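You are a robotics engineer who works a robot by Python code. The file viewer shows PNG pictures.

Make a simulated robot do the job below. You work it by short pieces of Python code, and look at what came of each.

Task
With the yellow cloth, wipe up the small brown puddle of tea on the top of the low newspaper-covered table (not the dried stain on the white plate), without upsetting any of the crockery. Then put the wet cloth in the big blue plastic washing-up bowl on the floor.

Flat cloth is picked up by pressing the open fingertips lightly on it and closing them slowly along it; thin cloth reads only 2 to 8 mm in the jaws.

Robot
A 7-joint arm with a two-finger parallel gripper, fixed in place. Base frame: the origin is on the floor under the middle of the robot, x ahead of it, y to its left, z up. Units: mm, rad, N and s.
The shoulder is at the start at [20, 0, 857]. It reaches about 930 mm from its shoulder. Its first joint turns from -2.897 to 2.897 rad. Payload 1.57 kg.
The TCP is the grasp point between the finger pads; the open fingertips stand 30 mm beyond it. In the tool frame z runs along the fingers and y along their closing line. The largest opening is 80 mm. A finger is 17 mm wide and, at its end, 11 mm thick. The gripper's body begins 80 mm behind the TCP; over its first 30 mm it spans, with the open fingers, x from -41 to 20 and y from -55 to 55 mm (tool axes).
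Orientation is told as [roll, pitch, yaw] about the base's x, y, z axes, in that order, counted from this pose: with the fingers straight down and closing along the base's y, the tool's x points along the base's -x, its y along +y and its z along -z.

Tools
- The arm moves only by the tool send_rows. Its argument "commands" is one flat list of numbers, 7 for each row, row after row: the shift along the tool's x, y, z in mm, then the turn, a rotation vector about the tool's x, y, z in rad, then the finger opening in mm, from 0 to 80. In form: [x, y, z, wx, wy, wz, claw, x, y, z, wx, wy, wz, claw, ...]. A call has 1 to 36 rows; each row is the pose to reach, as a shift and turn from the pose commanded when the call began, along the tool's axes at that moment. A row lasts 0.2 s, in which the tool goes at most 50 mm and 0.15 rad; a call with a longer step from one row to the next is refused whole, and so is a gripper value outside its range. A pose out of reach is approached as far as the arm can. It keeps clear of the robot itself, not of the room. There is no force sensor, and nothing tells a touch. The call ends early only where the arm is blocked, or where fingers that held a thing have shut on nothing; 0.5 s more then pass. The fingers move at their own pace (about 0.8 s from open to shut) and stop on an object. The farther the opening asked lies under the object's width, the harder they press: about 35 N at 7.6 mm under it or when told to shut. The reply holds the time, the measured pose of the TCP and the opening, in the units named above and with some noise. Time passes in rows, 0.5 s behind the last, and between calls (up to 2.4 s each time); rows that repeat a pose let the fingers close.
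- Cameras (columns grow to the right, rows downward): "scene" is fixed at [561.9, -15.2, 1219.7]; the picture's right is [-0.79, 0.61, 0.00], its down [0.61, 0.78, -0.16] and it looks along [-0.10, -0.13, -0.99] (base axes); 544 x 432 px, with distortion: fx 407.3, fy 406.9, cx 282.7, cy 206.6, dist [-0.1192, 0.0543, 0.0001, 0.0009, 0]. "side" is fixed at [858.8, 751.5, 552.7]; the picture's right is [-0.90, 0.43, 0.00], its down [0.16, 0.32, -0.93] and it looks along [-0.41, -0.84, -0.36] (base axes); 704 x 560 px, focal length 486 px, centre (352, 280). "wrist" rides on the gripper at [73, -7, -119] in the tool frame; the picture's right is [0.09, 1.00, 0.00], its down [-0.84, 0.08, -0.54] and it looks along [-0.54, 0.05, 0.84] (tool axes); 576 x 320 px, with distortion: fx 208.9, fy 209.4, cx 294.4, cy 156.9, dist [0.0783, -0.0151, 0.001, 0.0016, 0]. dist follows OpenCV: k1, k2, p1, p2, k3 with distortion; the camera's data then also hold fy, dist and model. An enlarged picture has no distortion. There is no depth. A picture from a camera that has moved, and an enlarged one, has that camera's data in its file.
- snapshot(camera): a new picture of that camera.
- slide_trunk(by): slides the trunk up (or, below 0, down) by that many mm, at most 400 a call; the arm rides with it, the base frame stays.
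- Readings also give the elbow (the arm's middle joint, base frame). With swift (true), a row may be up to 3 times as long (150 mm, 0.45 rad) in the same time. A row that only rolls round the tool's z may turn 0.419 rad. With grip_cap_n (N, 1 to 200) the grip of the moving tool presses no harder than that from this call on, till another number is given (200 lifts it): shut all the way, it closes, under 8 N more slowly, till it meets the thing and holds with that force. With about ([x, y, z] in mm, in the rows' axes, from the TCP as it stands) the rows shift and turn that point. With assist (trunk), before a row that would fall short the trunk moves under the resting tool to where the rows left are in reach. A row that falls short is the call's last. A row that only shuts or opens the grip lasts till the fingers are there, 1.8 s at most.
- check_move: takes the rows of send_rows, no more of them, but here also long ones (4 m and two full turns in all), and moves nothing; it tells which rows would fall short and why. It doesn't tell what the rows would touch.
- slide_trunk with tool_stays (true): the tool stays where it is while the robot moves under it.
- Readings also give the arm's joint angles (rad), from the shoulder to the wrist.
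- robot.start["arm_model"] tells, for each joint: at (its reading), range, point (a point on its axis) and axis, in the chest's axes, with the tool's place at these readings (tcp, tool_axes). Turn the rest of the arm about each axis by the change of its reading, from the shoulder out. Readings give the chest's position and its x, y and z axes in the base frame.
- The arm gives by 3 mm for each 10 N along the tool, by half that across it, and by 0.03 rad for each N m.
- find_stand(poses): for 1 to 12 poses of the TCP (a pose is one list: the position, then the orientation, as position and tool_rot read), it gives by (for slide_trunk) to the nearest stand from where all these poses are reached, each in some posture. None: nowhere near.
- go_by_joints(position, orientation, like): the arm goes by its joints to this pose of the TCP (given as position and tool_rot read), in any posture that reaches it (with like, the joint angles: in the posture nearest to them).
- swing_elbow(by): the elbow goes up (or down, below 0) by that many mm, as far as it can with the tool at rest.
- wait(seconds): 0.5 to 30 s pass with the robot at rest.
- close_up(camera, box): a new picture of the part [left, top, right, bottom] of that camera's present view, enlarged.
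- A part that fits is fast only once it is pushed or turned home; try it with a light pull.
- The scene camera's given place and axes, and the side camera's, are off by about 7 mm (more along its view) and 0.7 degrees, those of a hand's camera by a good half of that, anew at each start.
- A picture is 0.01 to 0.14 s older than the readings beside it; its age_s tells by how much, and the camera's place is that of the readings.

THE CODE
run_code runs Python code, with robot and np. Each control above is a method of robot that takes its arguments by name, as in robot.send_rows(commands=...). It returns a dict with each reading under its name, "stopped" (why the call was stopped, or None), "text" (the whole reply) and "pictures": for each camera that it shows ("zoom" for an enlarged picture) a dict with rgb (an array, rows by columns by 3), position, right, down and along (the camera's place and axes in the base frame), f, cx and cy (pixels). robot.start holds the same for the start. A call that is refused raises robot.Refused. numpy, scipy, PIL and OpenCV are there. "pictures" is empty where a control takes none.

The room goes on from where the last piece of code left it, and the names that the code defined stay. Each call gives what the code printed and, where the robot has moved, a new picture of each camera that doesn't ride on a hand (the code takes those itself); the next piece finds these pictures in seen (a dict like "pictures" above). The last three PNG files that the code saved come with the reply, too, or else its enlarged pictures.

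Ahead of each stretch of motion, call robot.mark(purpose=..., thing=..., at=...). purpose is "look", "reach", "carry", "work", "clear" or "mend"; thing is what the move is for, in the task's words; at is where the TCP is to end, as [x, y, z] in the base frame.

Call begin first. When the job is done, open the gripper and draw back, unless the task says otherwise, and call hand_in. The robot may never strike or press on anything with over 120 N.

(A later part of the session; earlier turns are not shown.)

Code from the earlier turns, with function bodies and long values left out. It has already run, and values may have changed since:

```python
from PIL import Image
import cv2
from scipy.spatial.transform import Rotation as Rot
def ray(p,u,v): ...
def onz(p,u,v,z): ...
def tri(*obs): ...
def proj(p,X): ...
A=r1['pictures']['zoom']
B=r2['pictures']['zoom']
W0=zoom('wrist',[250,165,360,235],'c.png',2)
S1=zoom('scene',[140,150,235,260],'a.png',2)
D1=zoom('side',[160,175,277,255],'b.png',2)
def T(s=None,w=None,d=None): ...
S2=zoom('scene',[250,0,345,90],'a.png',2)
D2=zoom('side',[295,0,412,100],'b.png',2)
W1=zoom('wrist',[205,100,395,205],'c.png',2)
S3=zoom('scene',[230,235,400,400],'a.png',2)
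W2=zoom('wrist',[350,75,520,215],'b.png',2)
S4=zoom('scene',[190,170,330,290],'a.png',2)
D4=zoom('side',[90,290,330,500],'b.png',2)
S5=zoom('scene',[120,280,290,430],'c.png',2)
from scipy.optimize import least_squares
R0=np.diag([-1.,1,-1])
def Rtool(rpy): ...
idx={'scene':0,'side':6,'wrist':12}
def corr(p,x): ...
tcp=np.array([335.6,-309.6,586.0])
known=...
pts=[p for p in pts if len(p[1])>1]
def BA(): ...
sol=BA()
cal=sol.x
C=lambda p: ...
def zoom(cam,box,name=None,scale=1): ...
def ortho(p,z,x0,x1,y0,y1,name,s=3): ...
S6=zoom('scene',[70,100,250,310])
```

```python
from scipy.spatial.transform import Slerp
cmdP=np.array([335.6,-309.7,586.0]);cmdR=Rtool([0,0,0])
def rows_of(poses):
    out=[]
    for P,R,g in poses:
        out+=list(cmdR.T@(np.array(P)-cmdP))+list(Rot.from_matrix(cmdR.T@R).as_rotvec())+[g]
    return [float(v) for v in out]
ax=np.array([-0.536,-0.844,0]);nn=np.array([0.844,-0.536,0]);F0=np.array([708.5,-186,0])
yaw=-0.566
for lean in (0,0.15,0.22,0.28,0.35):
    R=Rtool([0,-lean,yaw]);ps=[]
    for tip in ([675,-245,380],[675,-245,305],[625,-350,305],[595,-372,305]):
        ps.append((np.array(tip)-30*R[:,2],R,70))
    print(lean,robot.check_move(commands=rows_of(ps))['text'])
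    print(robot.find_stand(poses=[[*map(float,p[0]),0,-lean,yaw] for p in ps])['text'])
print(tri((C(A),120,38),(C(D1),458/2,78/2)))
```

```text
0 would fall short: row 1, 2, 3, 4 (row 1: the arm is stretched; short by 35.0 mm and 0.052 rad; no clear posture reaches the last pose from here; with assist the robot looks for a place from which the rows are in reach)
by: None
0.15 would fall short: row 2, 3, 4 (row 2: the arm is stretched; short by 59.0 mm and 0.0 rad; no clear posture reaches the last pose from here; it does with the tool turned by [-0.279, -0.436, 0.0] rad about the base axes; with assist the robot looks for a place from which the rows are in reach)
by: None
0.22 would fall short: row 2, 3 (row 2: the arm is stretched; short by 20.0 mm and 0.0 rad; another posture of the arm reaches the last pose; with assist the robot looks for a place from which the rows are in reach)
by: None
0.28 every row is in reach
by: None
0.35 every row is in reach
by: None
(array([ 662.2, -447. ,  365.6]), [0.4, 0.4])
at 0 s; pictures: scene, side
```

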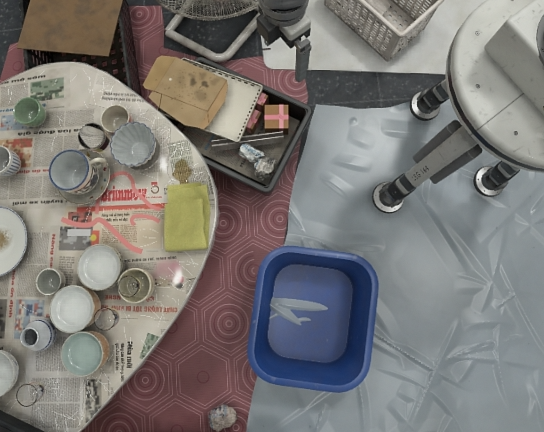

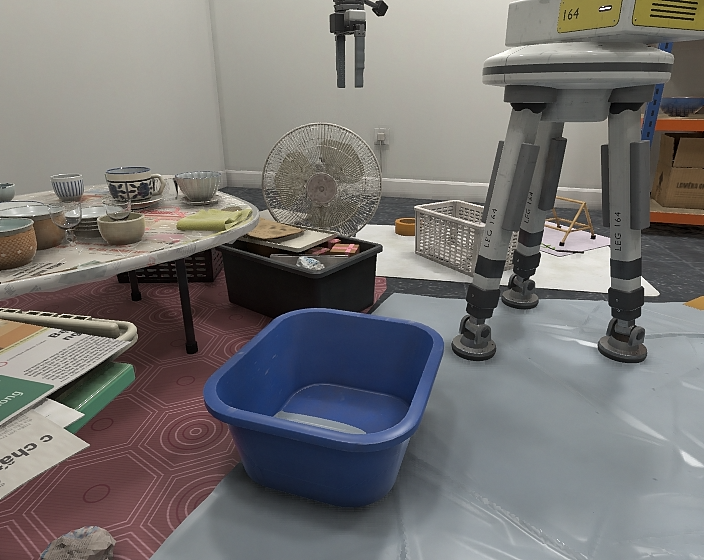

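```python
def ease(t): return t*t*(3-2*t)
def bez(ctrl,t):
    c=[np.array(p,float) for p in ctrl]
    while len(c)>1: c=[a*(1-t)+b*t for a,b in zip(c,c[1:])]
    return c[0]
def curve(ctrl,Ra,Rb,ga,gb,n):
    sl=Slerp([0,1],Rot.from_matrix([Ra,Rb]))
    return [(bez(ctrl,ease(i/n)),sl(ease(i/n)).as_matrix(),ga+(gb-ga)*ease(i/n)) for i in range(1,n+1)]
def go(poses,**kw):
    global cmdP,cmdR,Rcur,last
    r=robot.send_rows(commands=rows_of(poses),**kw);last=r
    cmdP,cmdR=np.array(poses[-1][0]),poses[-1][1];Rcur=Rtool(r['tool_rot'])
    print(r['text']);print('stopped',r['stopped'],'cmd',cmdP.round(1),'tip',(np.array(r['position'])+30*Rcur[:,2]).round(1));return r
lean=0.35;RG=Rtool([0,-lean,yaw])
tipG=F0+62*ax+3*nn+[0,0,306]
PG=tipG-30*RG[:,2];pre=PG-60*RG[:,2]
path=curve([cmdP,pre-150*RG[:,2]+[-30,0,20],pre],cmdR,RG,80,68,14)
print(robot.check_move(commands=rows_of(path+[(PG,RG,68)]))['text'])
robot.mark(purpose='reach',thing='yellow cloth',at=PG.tolist())
go(path)
W3=zoom('wrist',[150,50,440,230],'a.png',2)
D5=zoom('side',[150,150,290,260],'b.png',2)
```

```text
every row is in reach
t: 3.2
position: [652.6, -223.9, 389.6]
tool_rot: [0.002, -0.35, -0.565]
grip_width: 68.2
joint angles: [0.257, 1.497, -0.11, 0.991, 0.002, 0.318, 0.319]
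elbow: [369.8, -96.6, 848.7]
joints allow a turn about the tool's z of: [3.316, -4.014]
trunk travel left (down, up): [-37.0, 443.0]
chest position: [-0.4, -0.3, 857.1]
chest axes: [[1.0, 0.0, 0.0], [0.0, 1.0, 0.0], [0.0, 0.0, 1.0]]
stopped None cmd [ 651.8 -223.4  390.5] tip [ 661.3 -229.4  361.4]
at 3 s; pictures: scene, side, a.png, b.png
```

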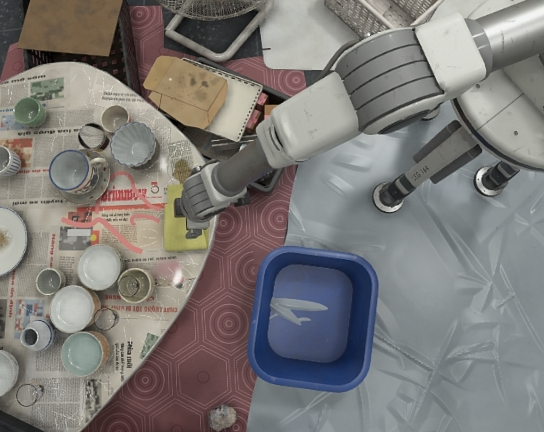

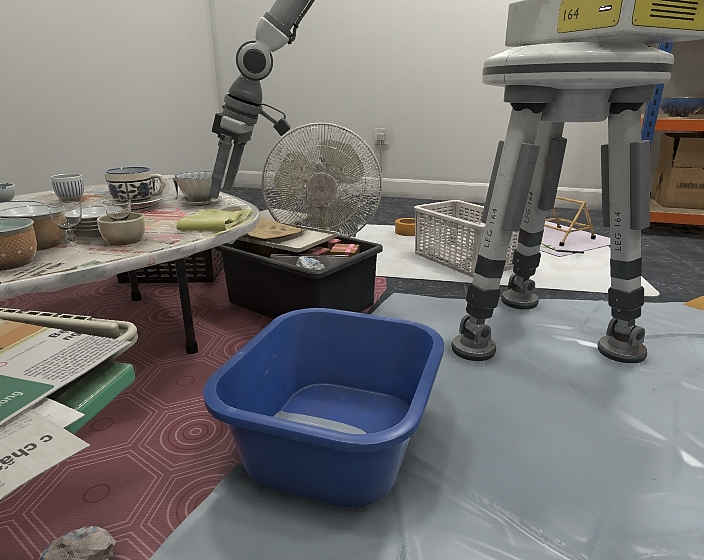

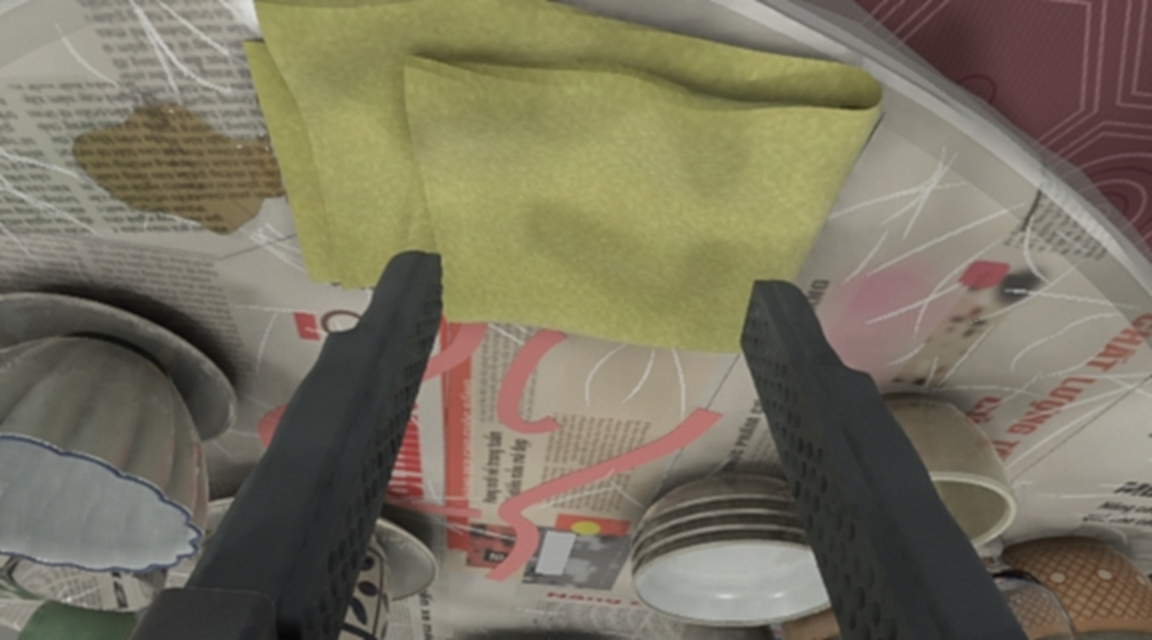

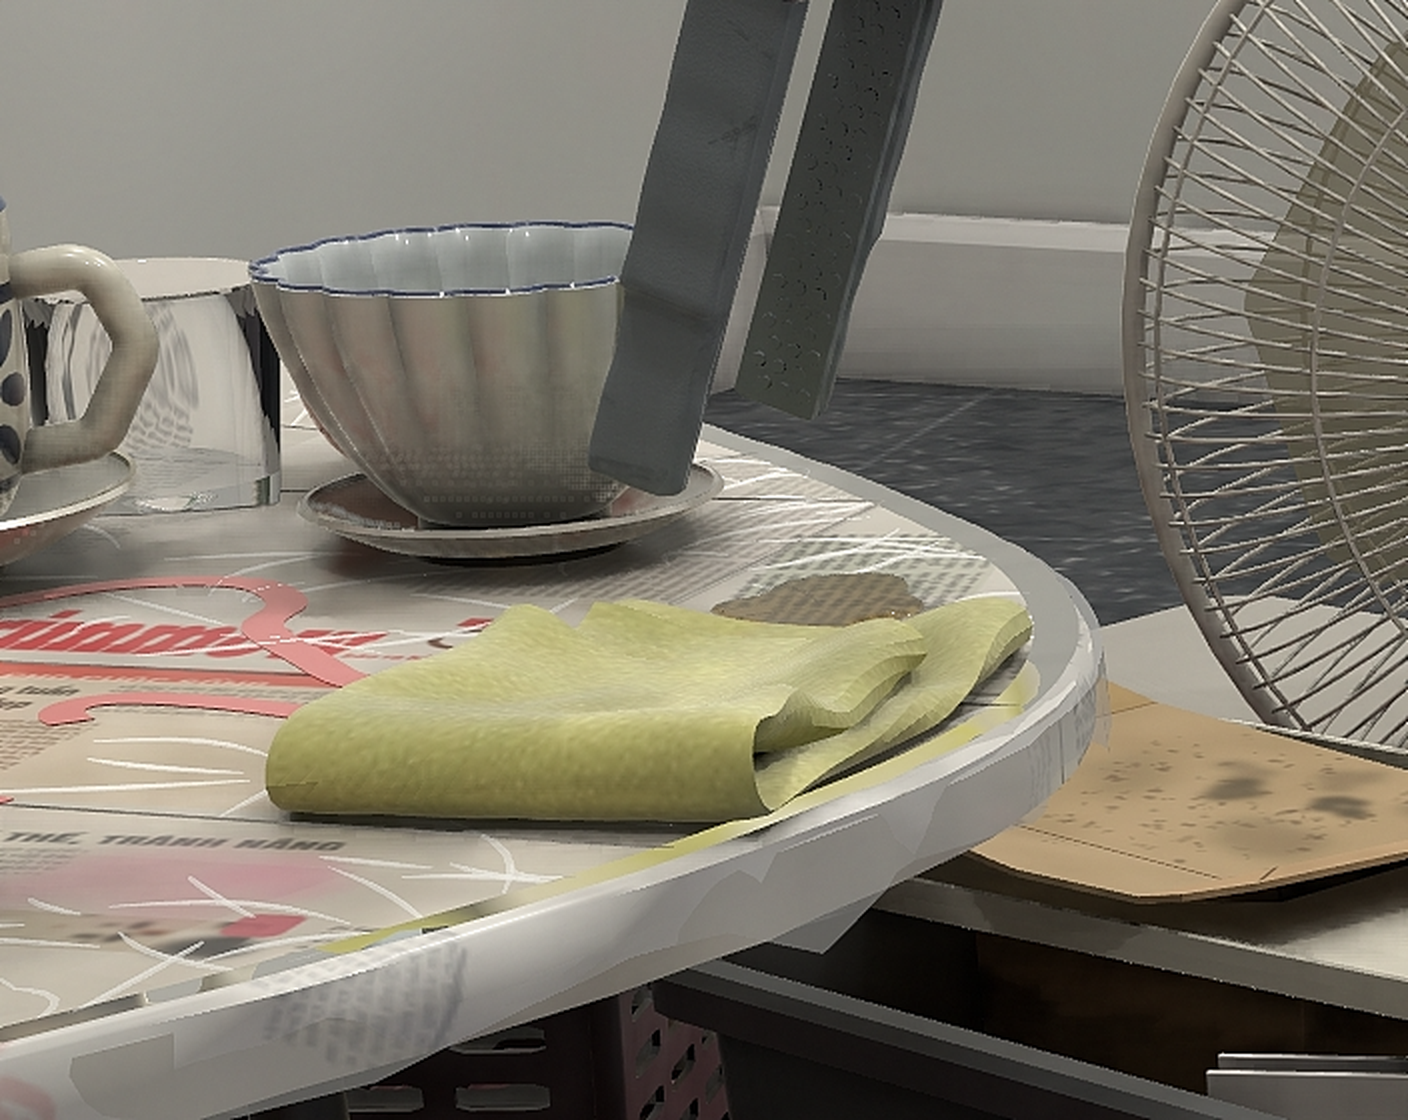

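```python
P=np.array(last['position']);tp=lambda x,y:P+Rcur@np.array([x,y,30])
for x,y in [(8.5,-34),(-8.5,-34),(8.5,34),(-8.5,34),(8.5,45),(-8.5,45)]:
    print((x,y),(proj(C(D5),tp(x,y))*2).round(),(proj(C(W3),tp(x,y))*2).round())
known+=[(tp(8.5,-34.1),[(D5,813,419),(W3,440,256)]),(tp(-8.5,-34.1),[(D5,736,391)]),(tp(8.5,34.1),[(W3,756,282)]),(tp(-8.5,34.1),[(W3,740,345)])]
pts[7][1].append((W3,307,326));pts[8][1].append((W3,538,331));pts[9][1].append((W3,567,337));pts[10][1].append((W3,224,234));pts[12][1].append((W3,934,183))
pts[17][1].append((W3,446,321))
sol=BA();cal=sol.x;zt=cal[18]
for s in(-34,34): print(proj(C(W3),tipG+s*RG[:,1]+[0,0,5])*2)
```

```text
(8.5, -34) [787. 423.] [438. 251.]
(-8.5, -34) [708. 393.] [439. 321.]
(8.5, 34) [664. 491.] [751. 276.]
(-8.5, 34) [579. 458.] [736. 343.]
(8.5, 45) [643. 503.] [801. 280.]
(-8.5, 45) [557. 470.] [783. 346.]
[[-3.0114  4.6722  7.7227 -0.0028 -0.0133  0.0079]
 [-3.9914 -3.8599 -4.7281  0.0005 -0.0048 -0.0114]
 [ 4.8011 -3.9816 -0.4744  0.0008 -0.009   0.0075]] table 299.61997322228115 0.5897316760403608
6.094693109299419 1.0246469547591708
[[ 629.2 -242.4    1.2]
 [ 484.  -148.     1.1]
 [ 783.  -163.1    1.7]
 [ 792.8    9.4    1.3]
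 [ 946.9   87.8    1.6]
 [ 937.2  -86.3    0.4]
 [ 693.6 -348.6  299.6]
 [ 687.6 -361.5  299.4]
 [ 725.7 -280.5  299.9]
 [ 733.8 -277.7  299.7]
 [ 641.1 -352.8  299.6]
 [ 647.5 -364.1  299.6]
 [ 720.6 -150.6  299.6]
 [ 533.7  150.4    6.3]
 [ 592.3  221.7    4.2]
 [ 708.5   41.6  150.4]
 [ 757.9  187.8  150. ]
 [ 691.7 -298.9  317.3]
 [ 588.1 -280.3  309.3]
 [ 431.6   39.8  150.5]]
[469.28507107 205.8880664 ]
[707.31277875 224.76262494]
at 3 s; pictures: none, as the robot has not moved
```

```python
tipG=F0+60*ax+7*nn+[0,0,306.5];PG=tipG-30*RG[:,2]
robot.mark(purpose='reach',thing='yellow cloth',at=PG.tolist())
go(curve([cmdP,PG-8*RG[:,2],PG],RG,RG,68,68,6))
W4=zoom('wrist',[150,50,440,230],'a.png',2)
D6=zoom('side',[160,175,277,255],'b.png',2)
```

```text
t: 4.7
position: [673.9, -236.2, 336.2]
tool_rot: [0.0, -0.35, -0.565]
grip_width: 68.2
joint angles: [0.286, 1.775, -0.112, 0.538, 0.003, 0.494, 0.319]
elbow: [349.6, -102.8, 751.0]
joints allow a turn about the tool's z of: [2.967, -3.665]
trunk travel left (down, up): [-37.0, 443.0]
chest position: [-0.4, -0.3, 857.1]
chest axes: [[1.0, 0.0, 0.0], [0.0, 1.0, 0.0], [0.0, 0.0, 1.0]]
stopped None cmd [ 673.6 -234.9  334.7] tip [ 682.6 -241.7  308. ]
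at 5 s; pictures: scene, side, a.png, b.png
```

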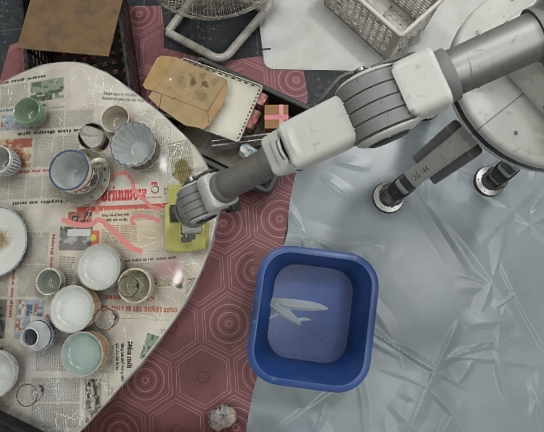

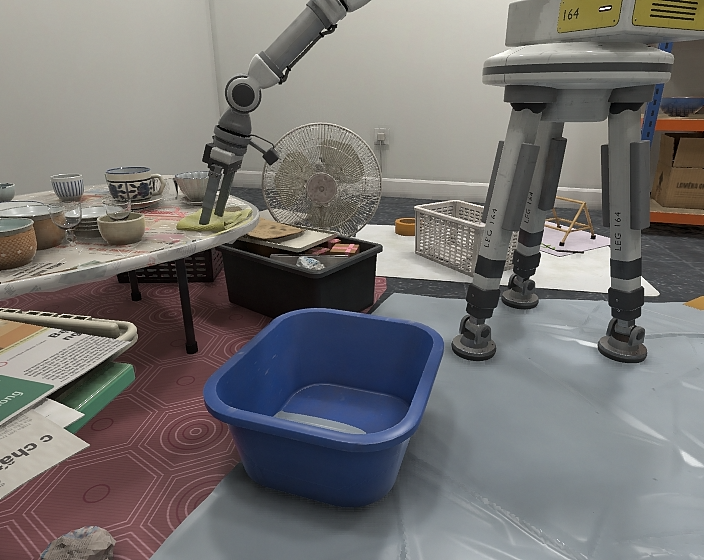

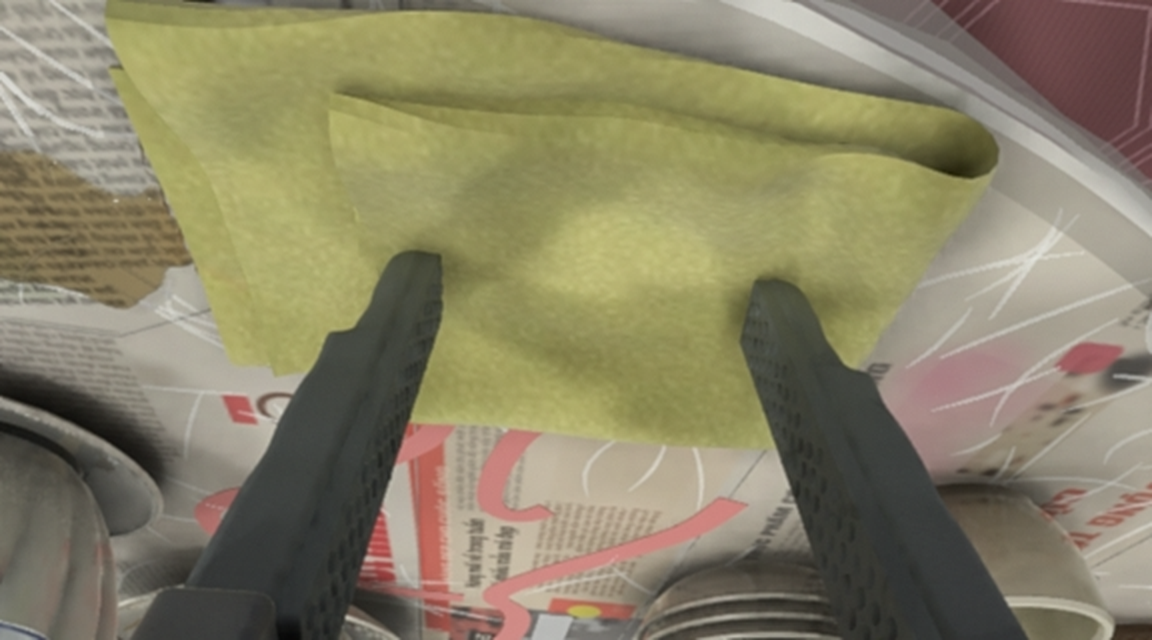

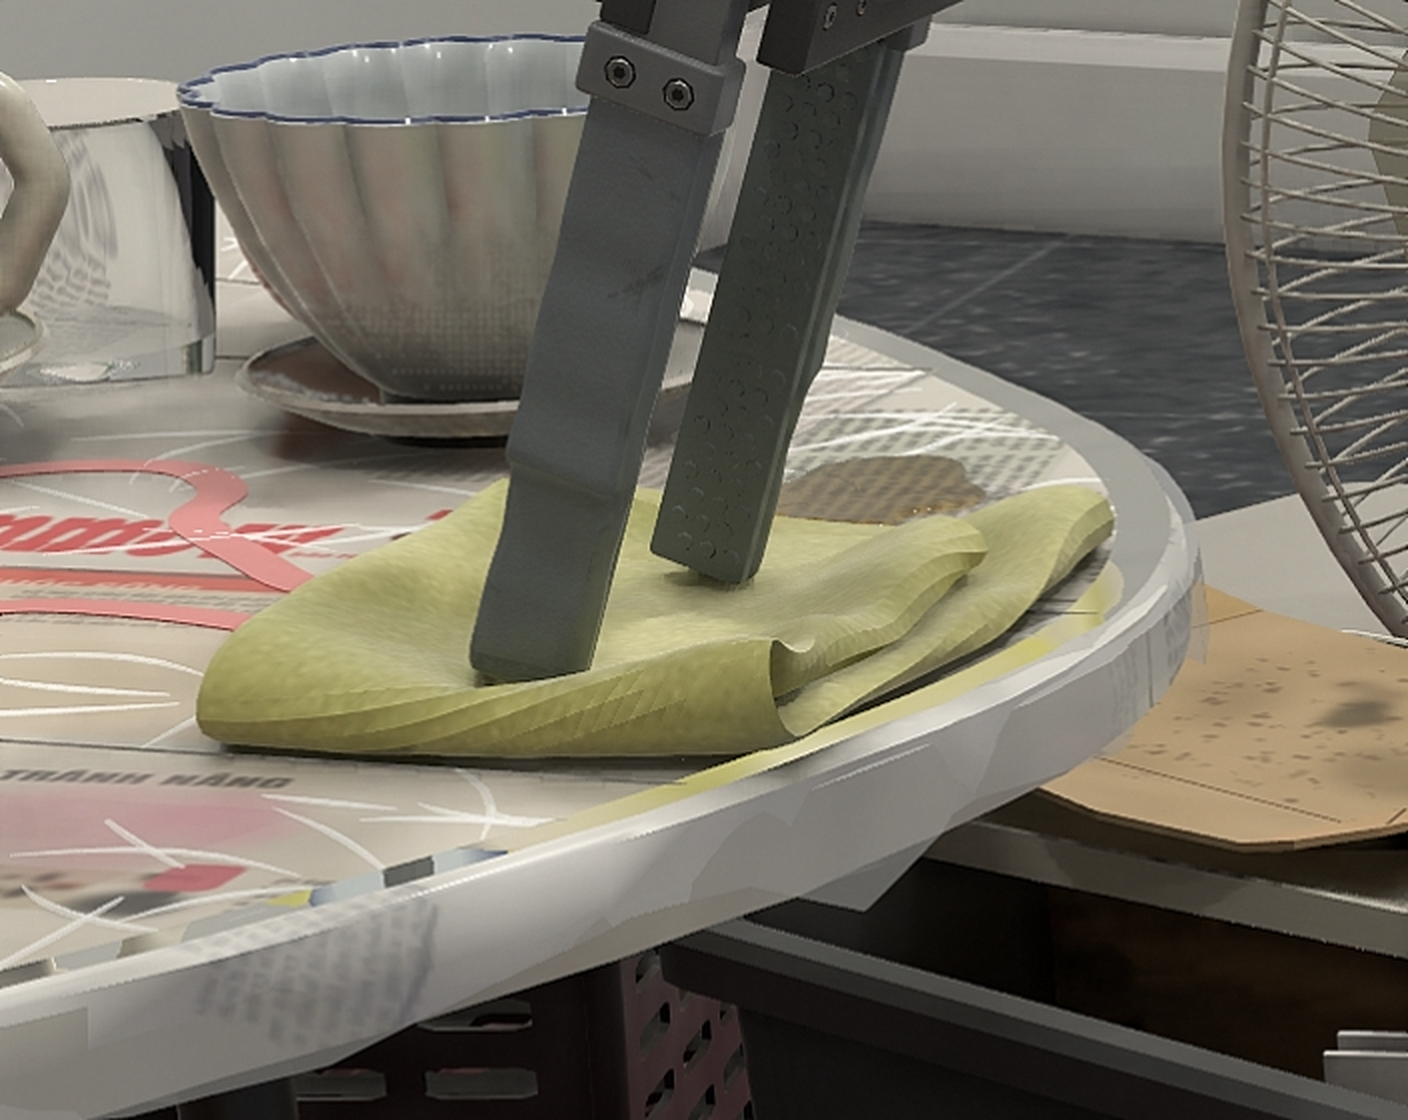

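```python
PG2=PG+[0,0,-2]
robot.mark(purpose='reach',thing='yellow cloth',at=PG2.tolist())
go([(PG2,RG,g) for g in [64,59,54,49,44,39,34,29,24,19,14,7,0]])
W5=zoom('wrist',[150,50,440,230],'a.png',2)
D7=zoom('side',[160,175,277,255],'b.png',2)
```

```text
t: 14.0
position: [674.7, -236.3, 335.3]
tool_rot: [-0.004, -0.348, -0.565]
grip_width: 7.2
joint angles: [0.284, 1.789, -0.117, 0.51, 0.002, 0.51, 0.325]
elbow: [348.5, -101.5, 746.8]
joints allow a turn about the tool's z of: [2.967, -3.665]
trunk travel left (down, up): [-37.0, 443.0]
chest position: [-0.5, -0.3, 857.1]
chest axes: [[1.0, 0.0, 0.0002], [0.0, 1.0, -0.0001], [-0.0002, 0.0001, 1.0]]
stopped None cmd [ 673.6 -234.9  332.7] tip [ 683.3 -241.9  307.1]
at 14 s; pictures: scene, side, a.png, b.png
```

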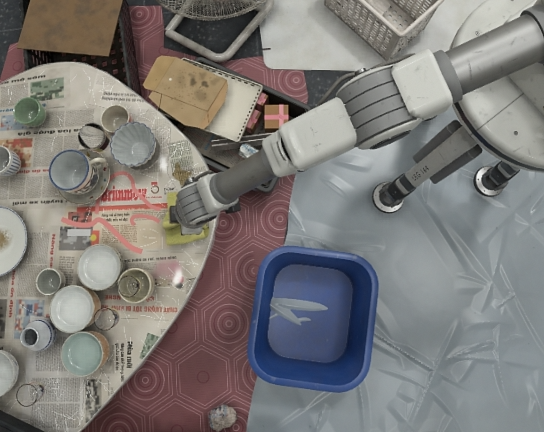

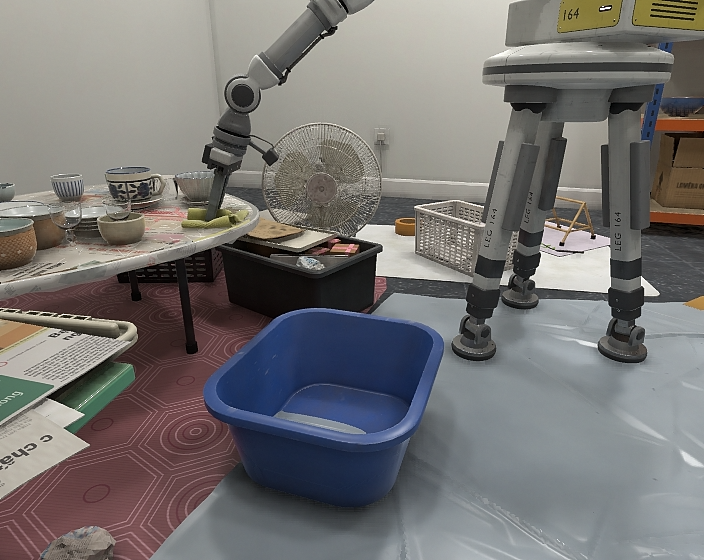

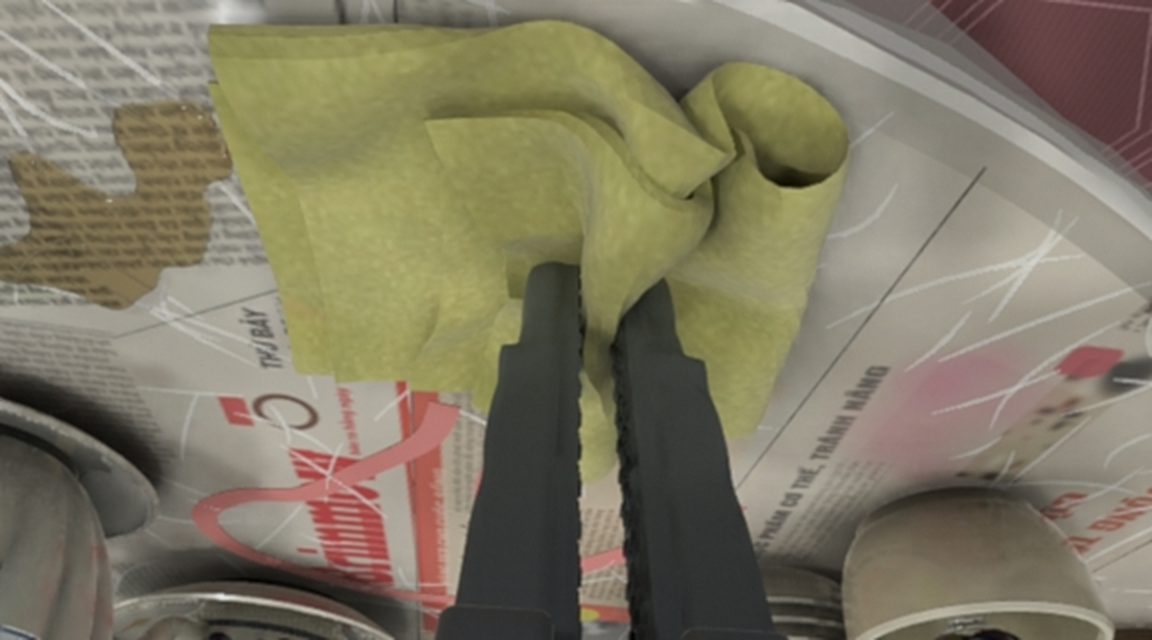

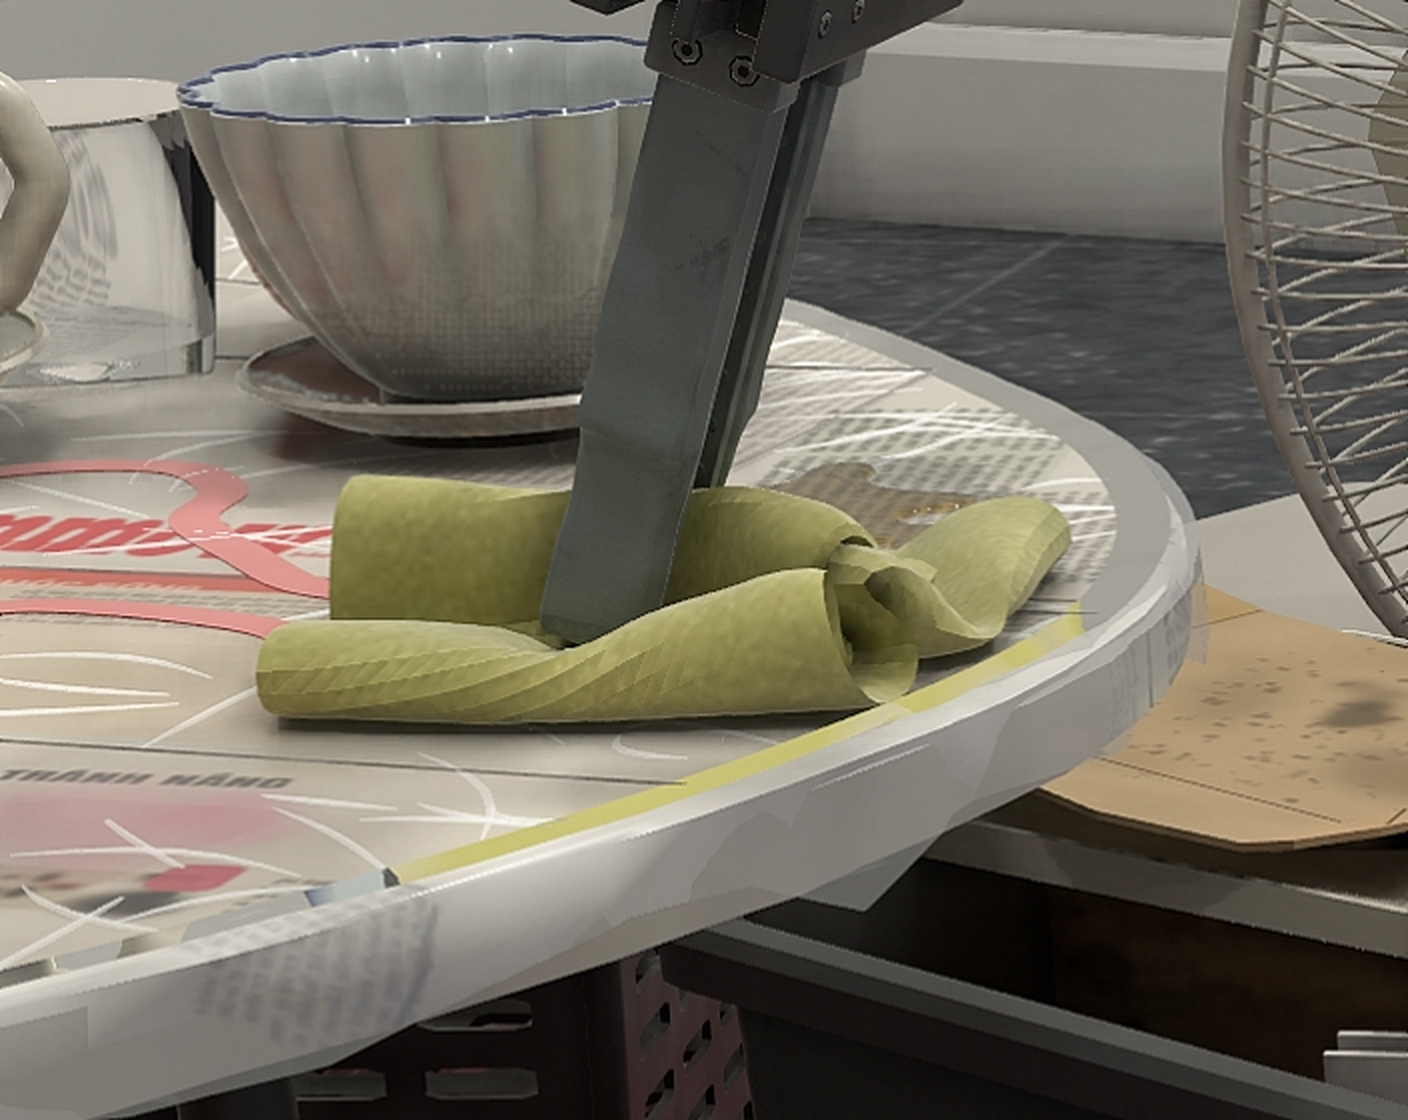

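```python
W6=zoom('wrist',[60,30,300,190],'a.png',2)
S7=zoom('scene',[140,135,235,220],'b.png',2)
ortho(W6,300,540,740,-460,-240,'c.png',4);
```

```text
at 14 s; pictures: a.png, b.png, c.png
```

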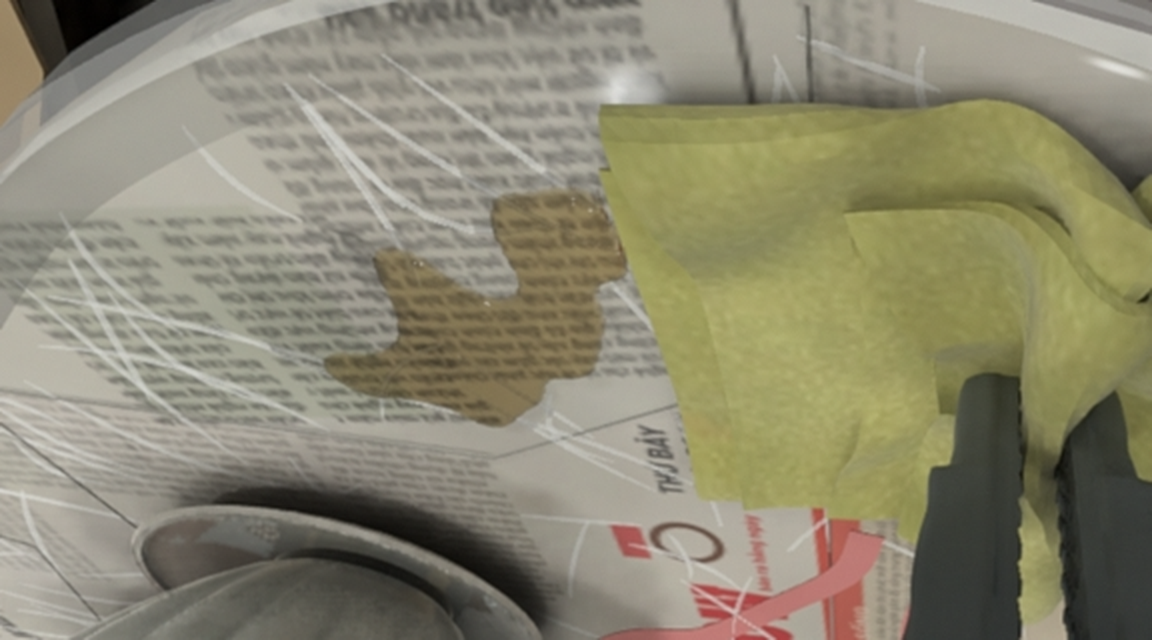

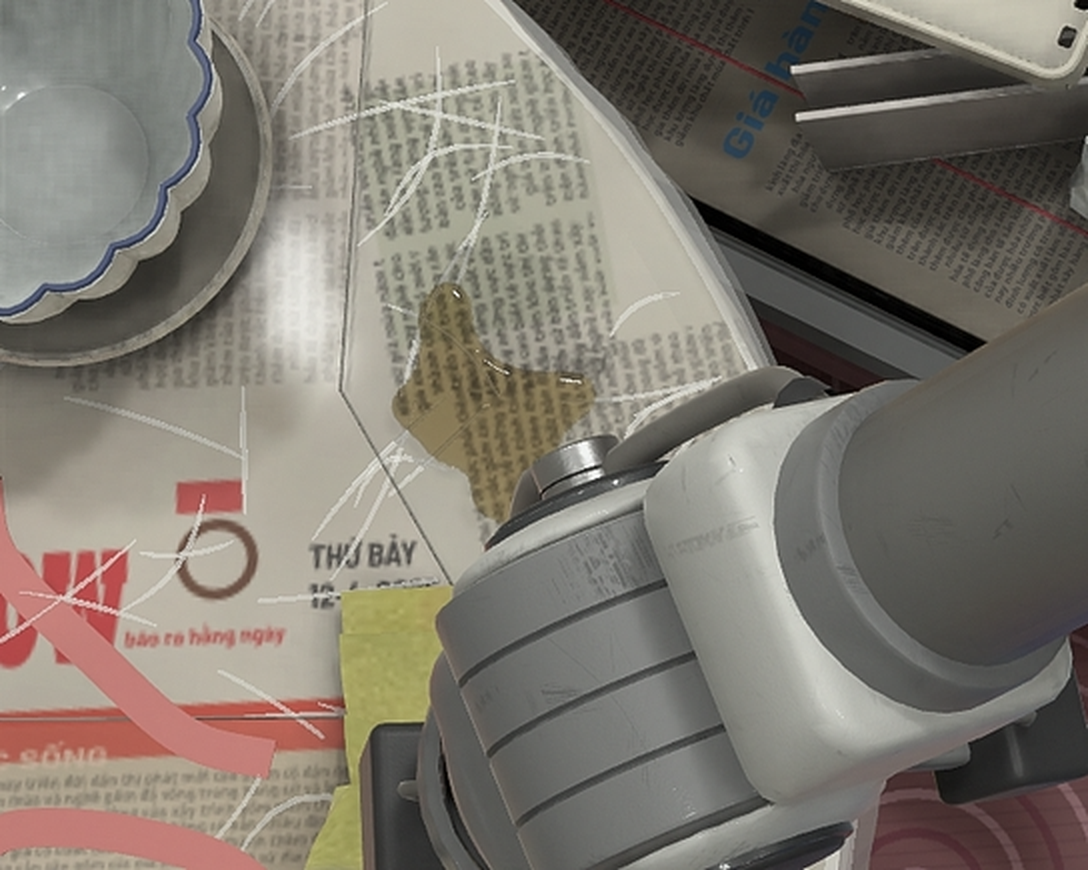

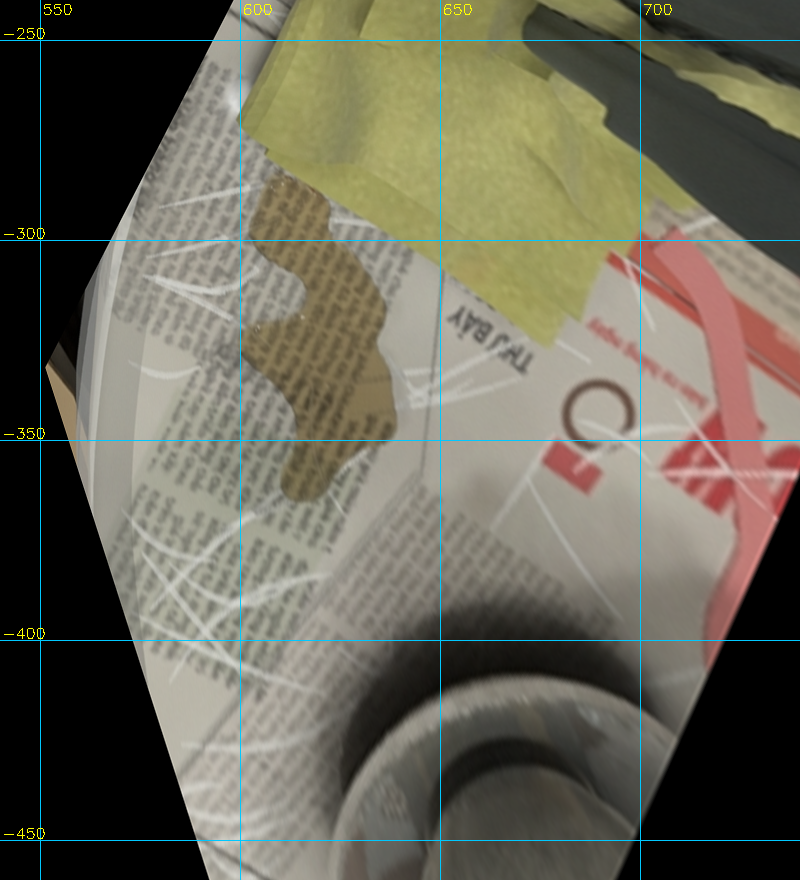

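```python
def tipcurve(ctrl,Ra,Rb,n,g=0):
    return [(P-30*R[:,2],R,gg) for P,R,gg in curve(ctrl,Ra,Rb,g,g,n)]
RW=Rtool([0,-lean,yaw-0.2]);zw=305.3
t0=cmdP+30*cmdR[:,2]
path=tipcurve([[t0[0],t0[1],zw],[635,-272,zw],[622,-305,zw],[622,-352,zw]],RG,RW,18)
print(robot.check_move(commands=rows_of(path))['text'])
robot.mark(purpose='work',thing='puddle of tea',at=path[-1][0].tolist())
go(path)
W7=zoom('wrist',[110,20,470,240],'a.png',2)
D8=zoom('side',[160,165,290,255],'b.png',2)
```

```text
every row is in reach
t: 17.8
position: [616.6, -344.3, 333.7]
tool_rot: [-0.002, -0.348, -0.766]
grip_width: 7.1
joint angles: [0.449, 1.747, -0.138, 0.607, 0.033, 0.459, 0.335]
elbow: [330.7, -158.2, 758.7]
joints allow a turn about the tool's z of: [2.967, -3.665]
trunk travel left (down, up): [-37.0, 443.0]
chest position: [-0.5, -0.2, 857.1]
chest axes: [[1.0, 0.0, 0.0002], [0.0, 1.0, -0.0002], [-0.0002, 0.0002, 1.0]]
stopped None cmd [ 614.6 -344.9  333.5] tip [ 623.9 -351.4  305.5]
at 18 s; pictures: scene, side, a.png, b.png
```

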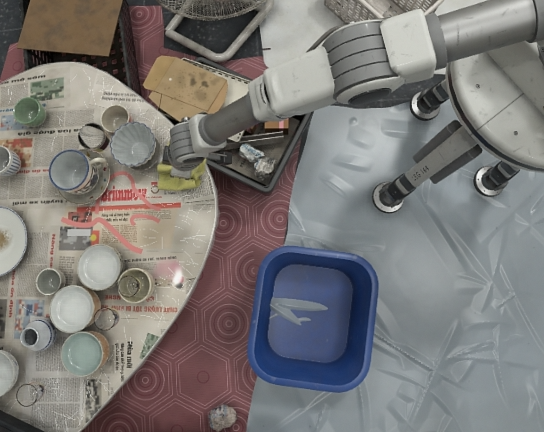

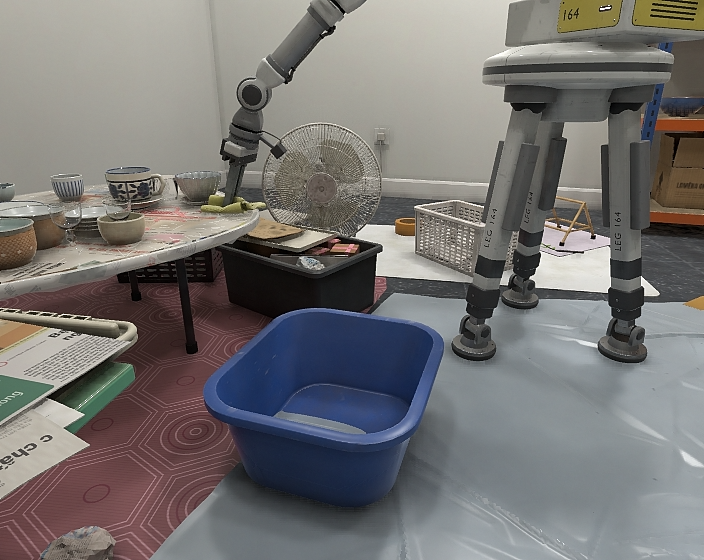

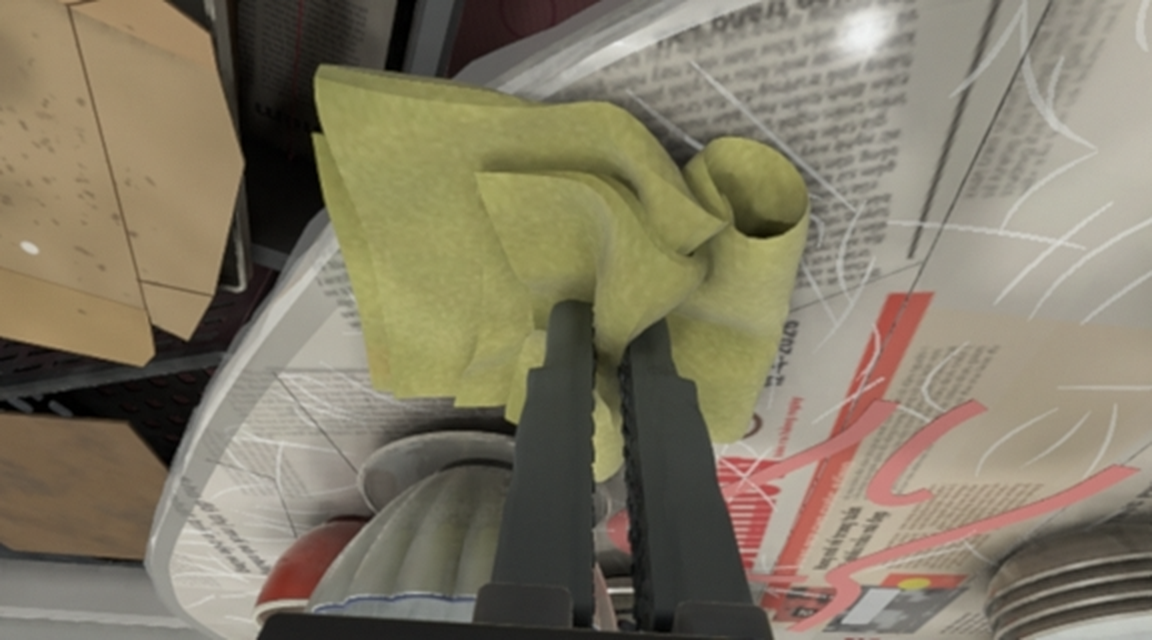

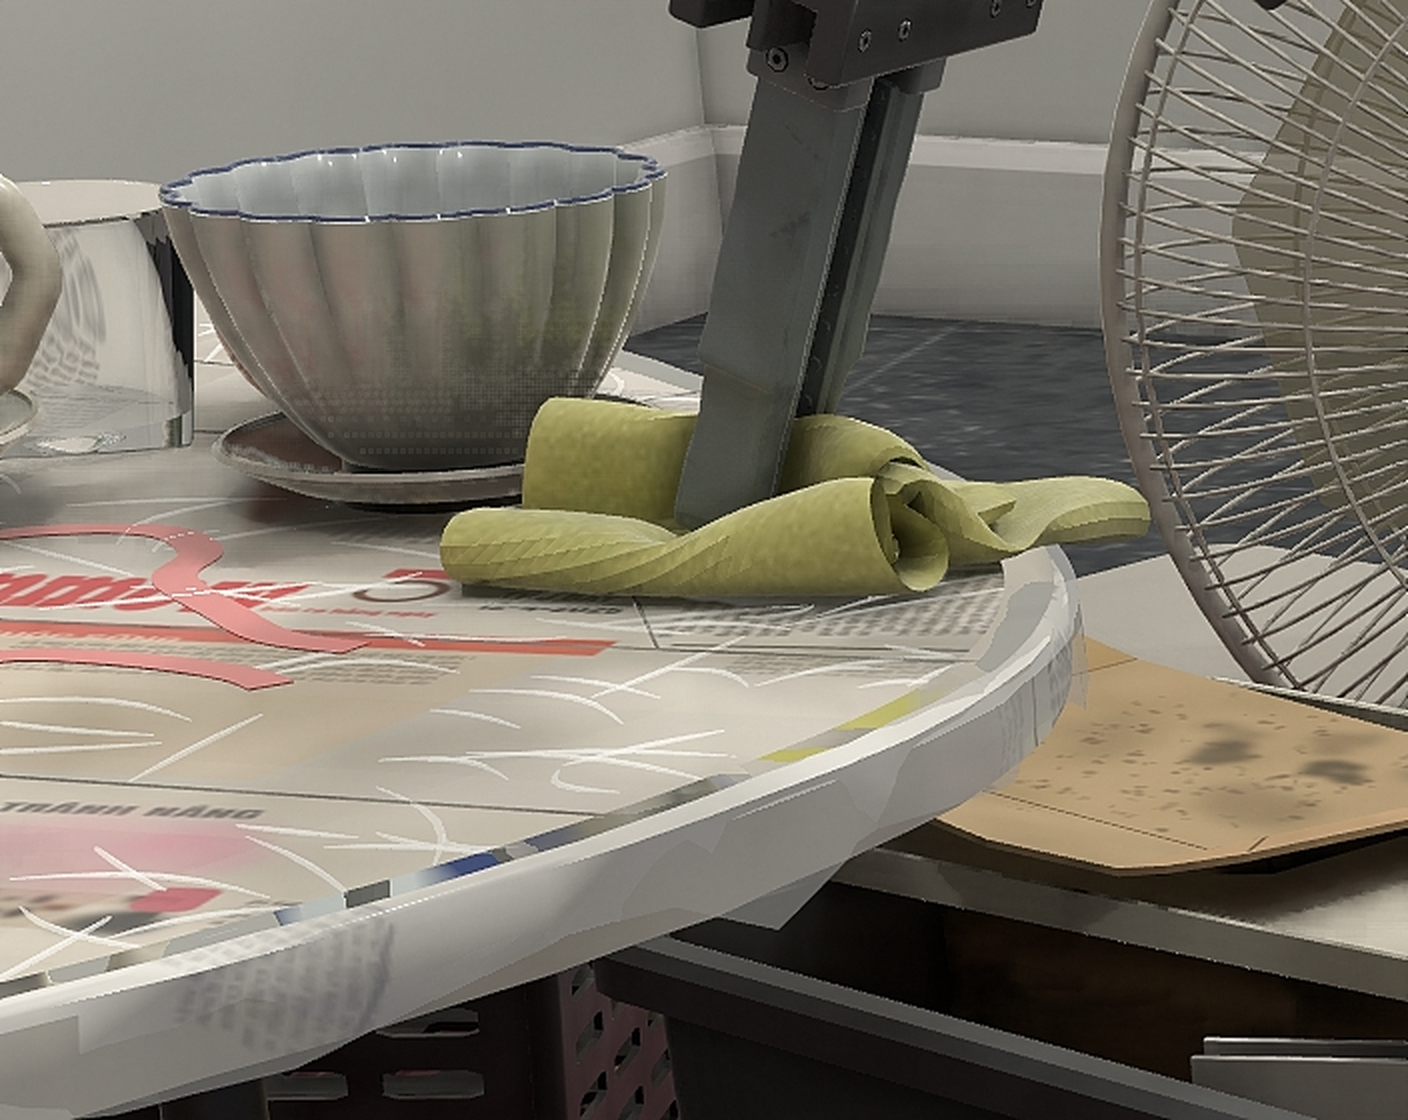

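```python
zw=304.6
RE=Rtool([0,-lean,yaw+0.05])
path=tipcurve([[622,-352,zw],[600,-378,zw],[596,-320,zw],[615,-275,zw],[690,-225,zw+0.7]],RW,RE,20)
print(robot.check_move(commands=rows_of(path))['text'])
robot.mark(purpose='work',thing='puddle of tea',at=path[-1][0].tolist())
go(path)
W8=zoom('wrist',[50,30,330,200],'a.png',2)
D9=zoom('side',[160,165,290,255],'b.png',2)
S8=zoom('scene',[140,125,235,210],'c.png',2)
```

```text
every row is in reach
t: 22.1
position: [678.9, -220.6, 334.2]
tool_rot: [-0.003, -0.347, -0.515]
grip_width: 7.1
joint angles: [0.269, 1.794, -0.105, 0.497, 0.005, 0.517, 0.286]
elbow: [349.9, -94.9, 743.9]
joints allow a turn about the tool's z of: [2.967, -3.491]
trunk travel left (down, up): [-37.0, 443.0]
chest position: [-0.5, -0.2, 857.1]
chest axes: [[1.0, 0.0, 0.0003], [0.0, 1.0, -0.0001], [-0.0003, 0.0001, 1.0]]
stopped None cmd [ 681.1 -219.9  333.5] tip [ 687.7 -225.7  306. ]
at 22 s; pictures: scene, side, a.png, b.png, c.png
```

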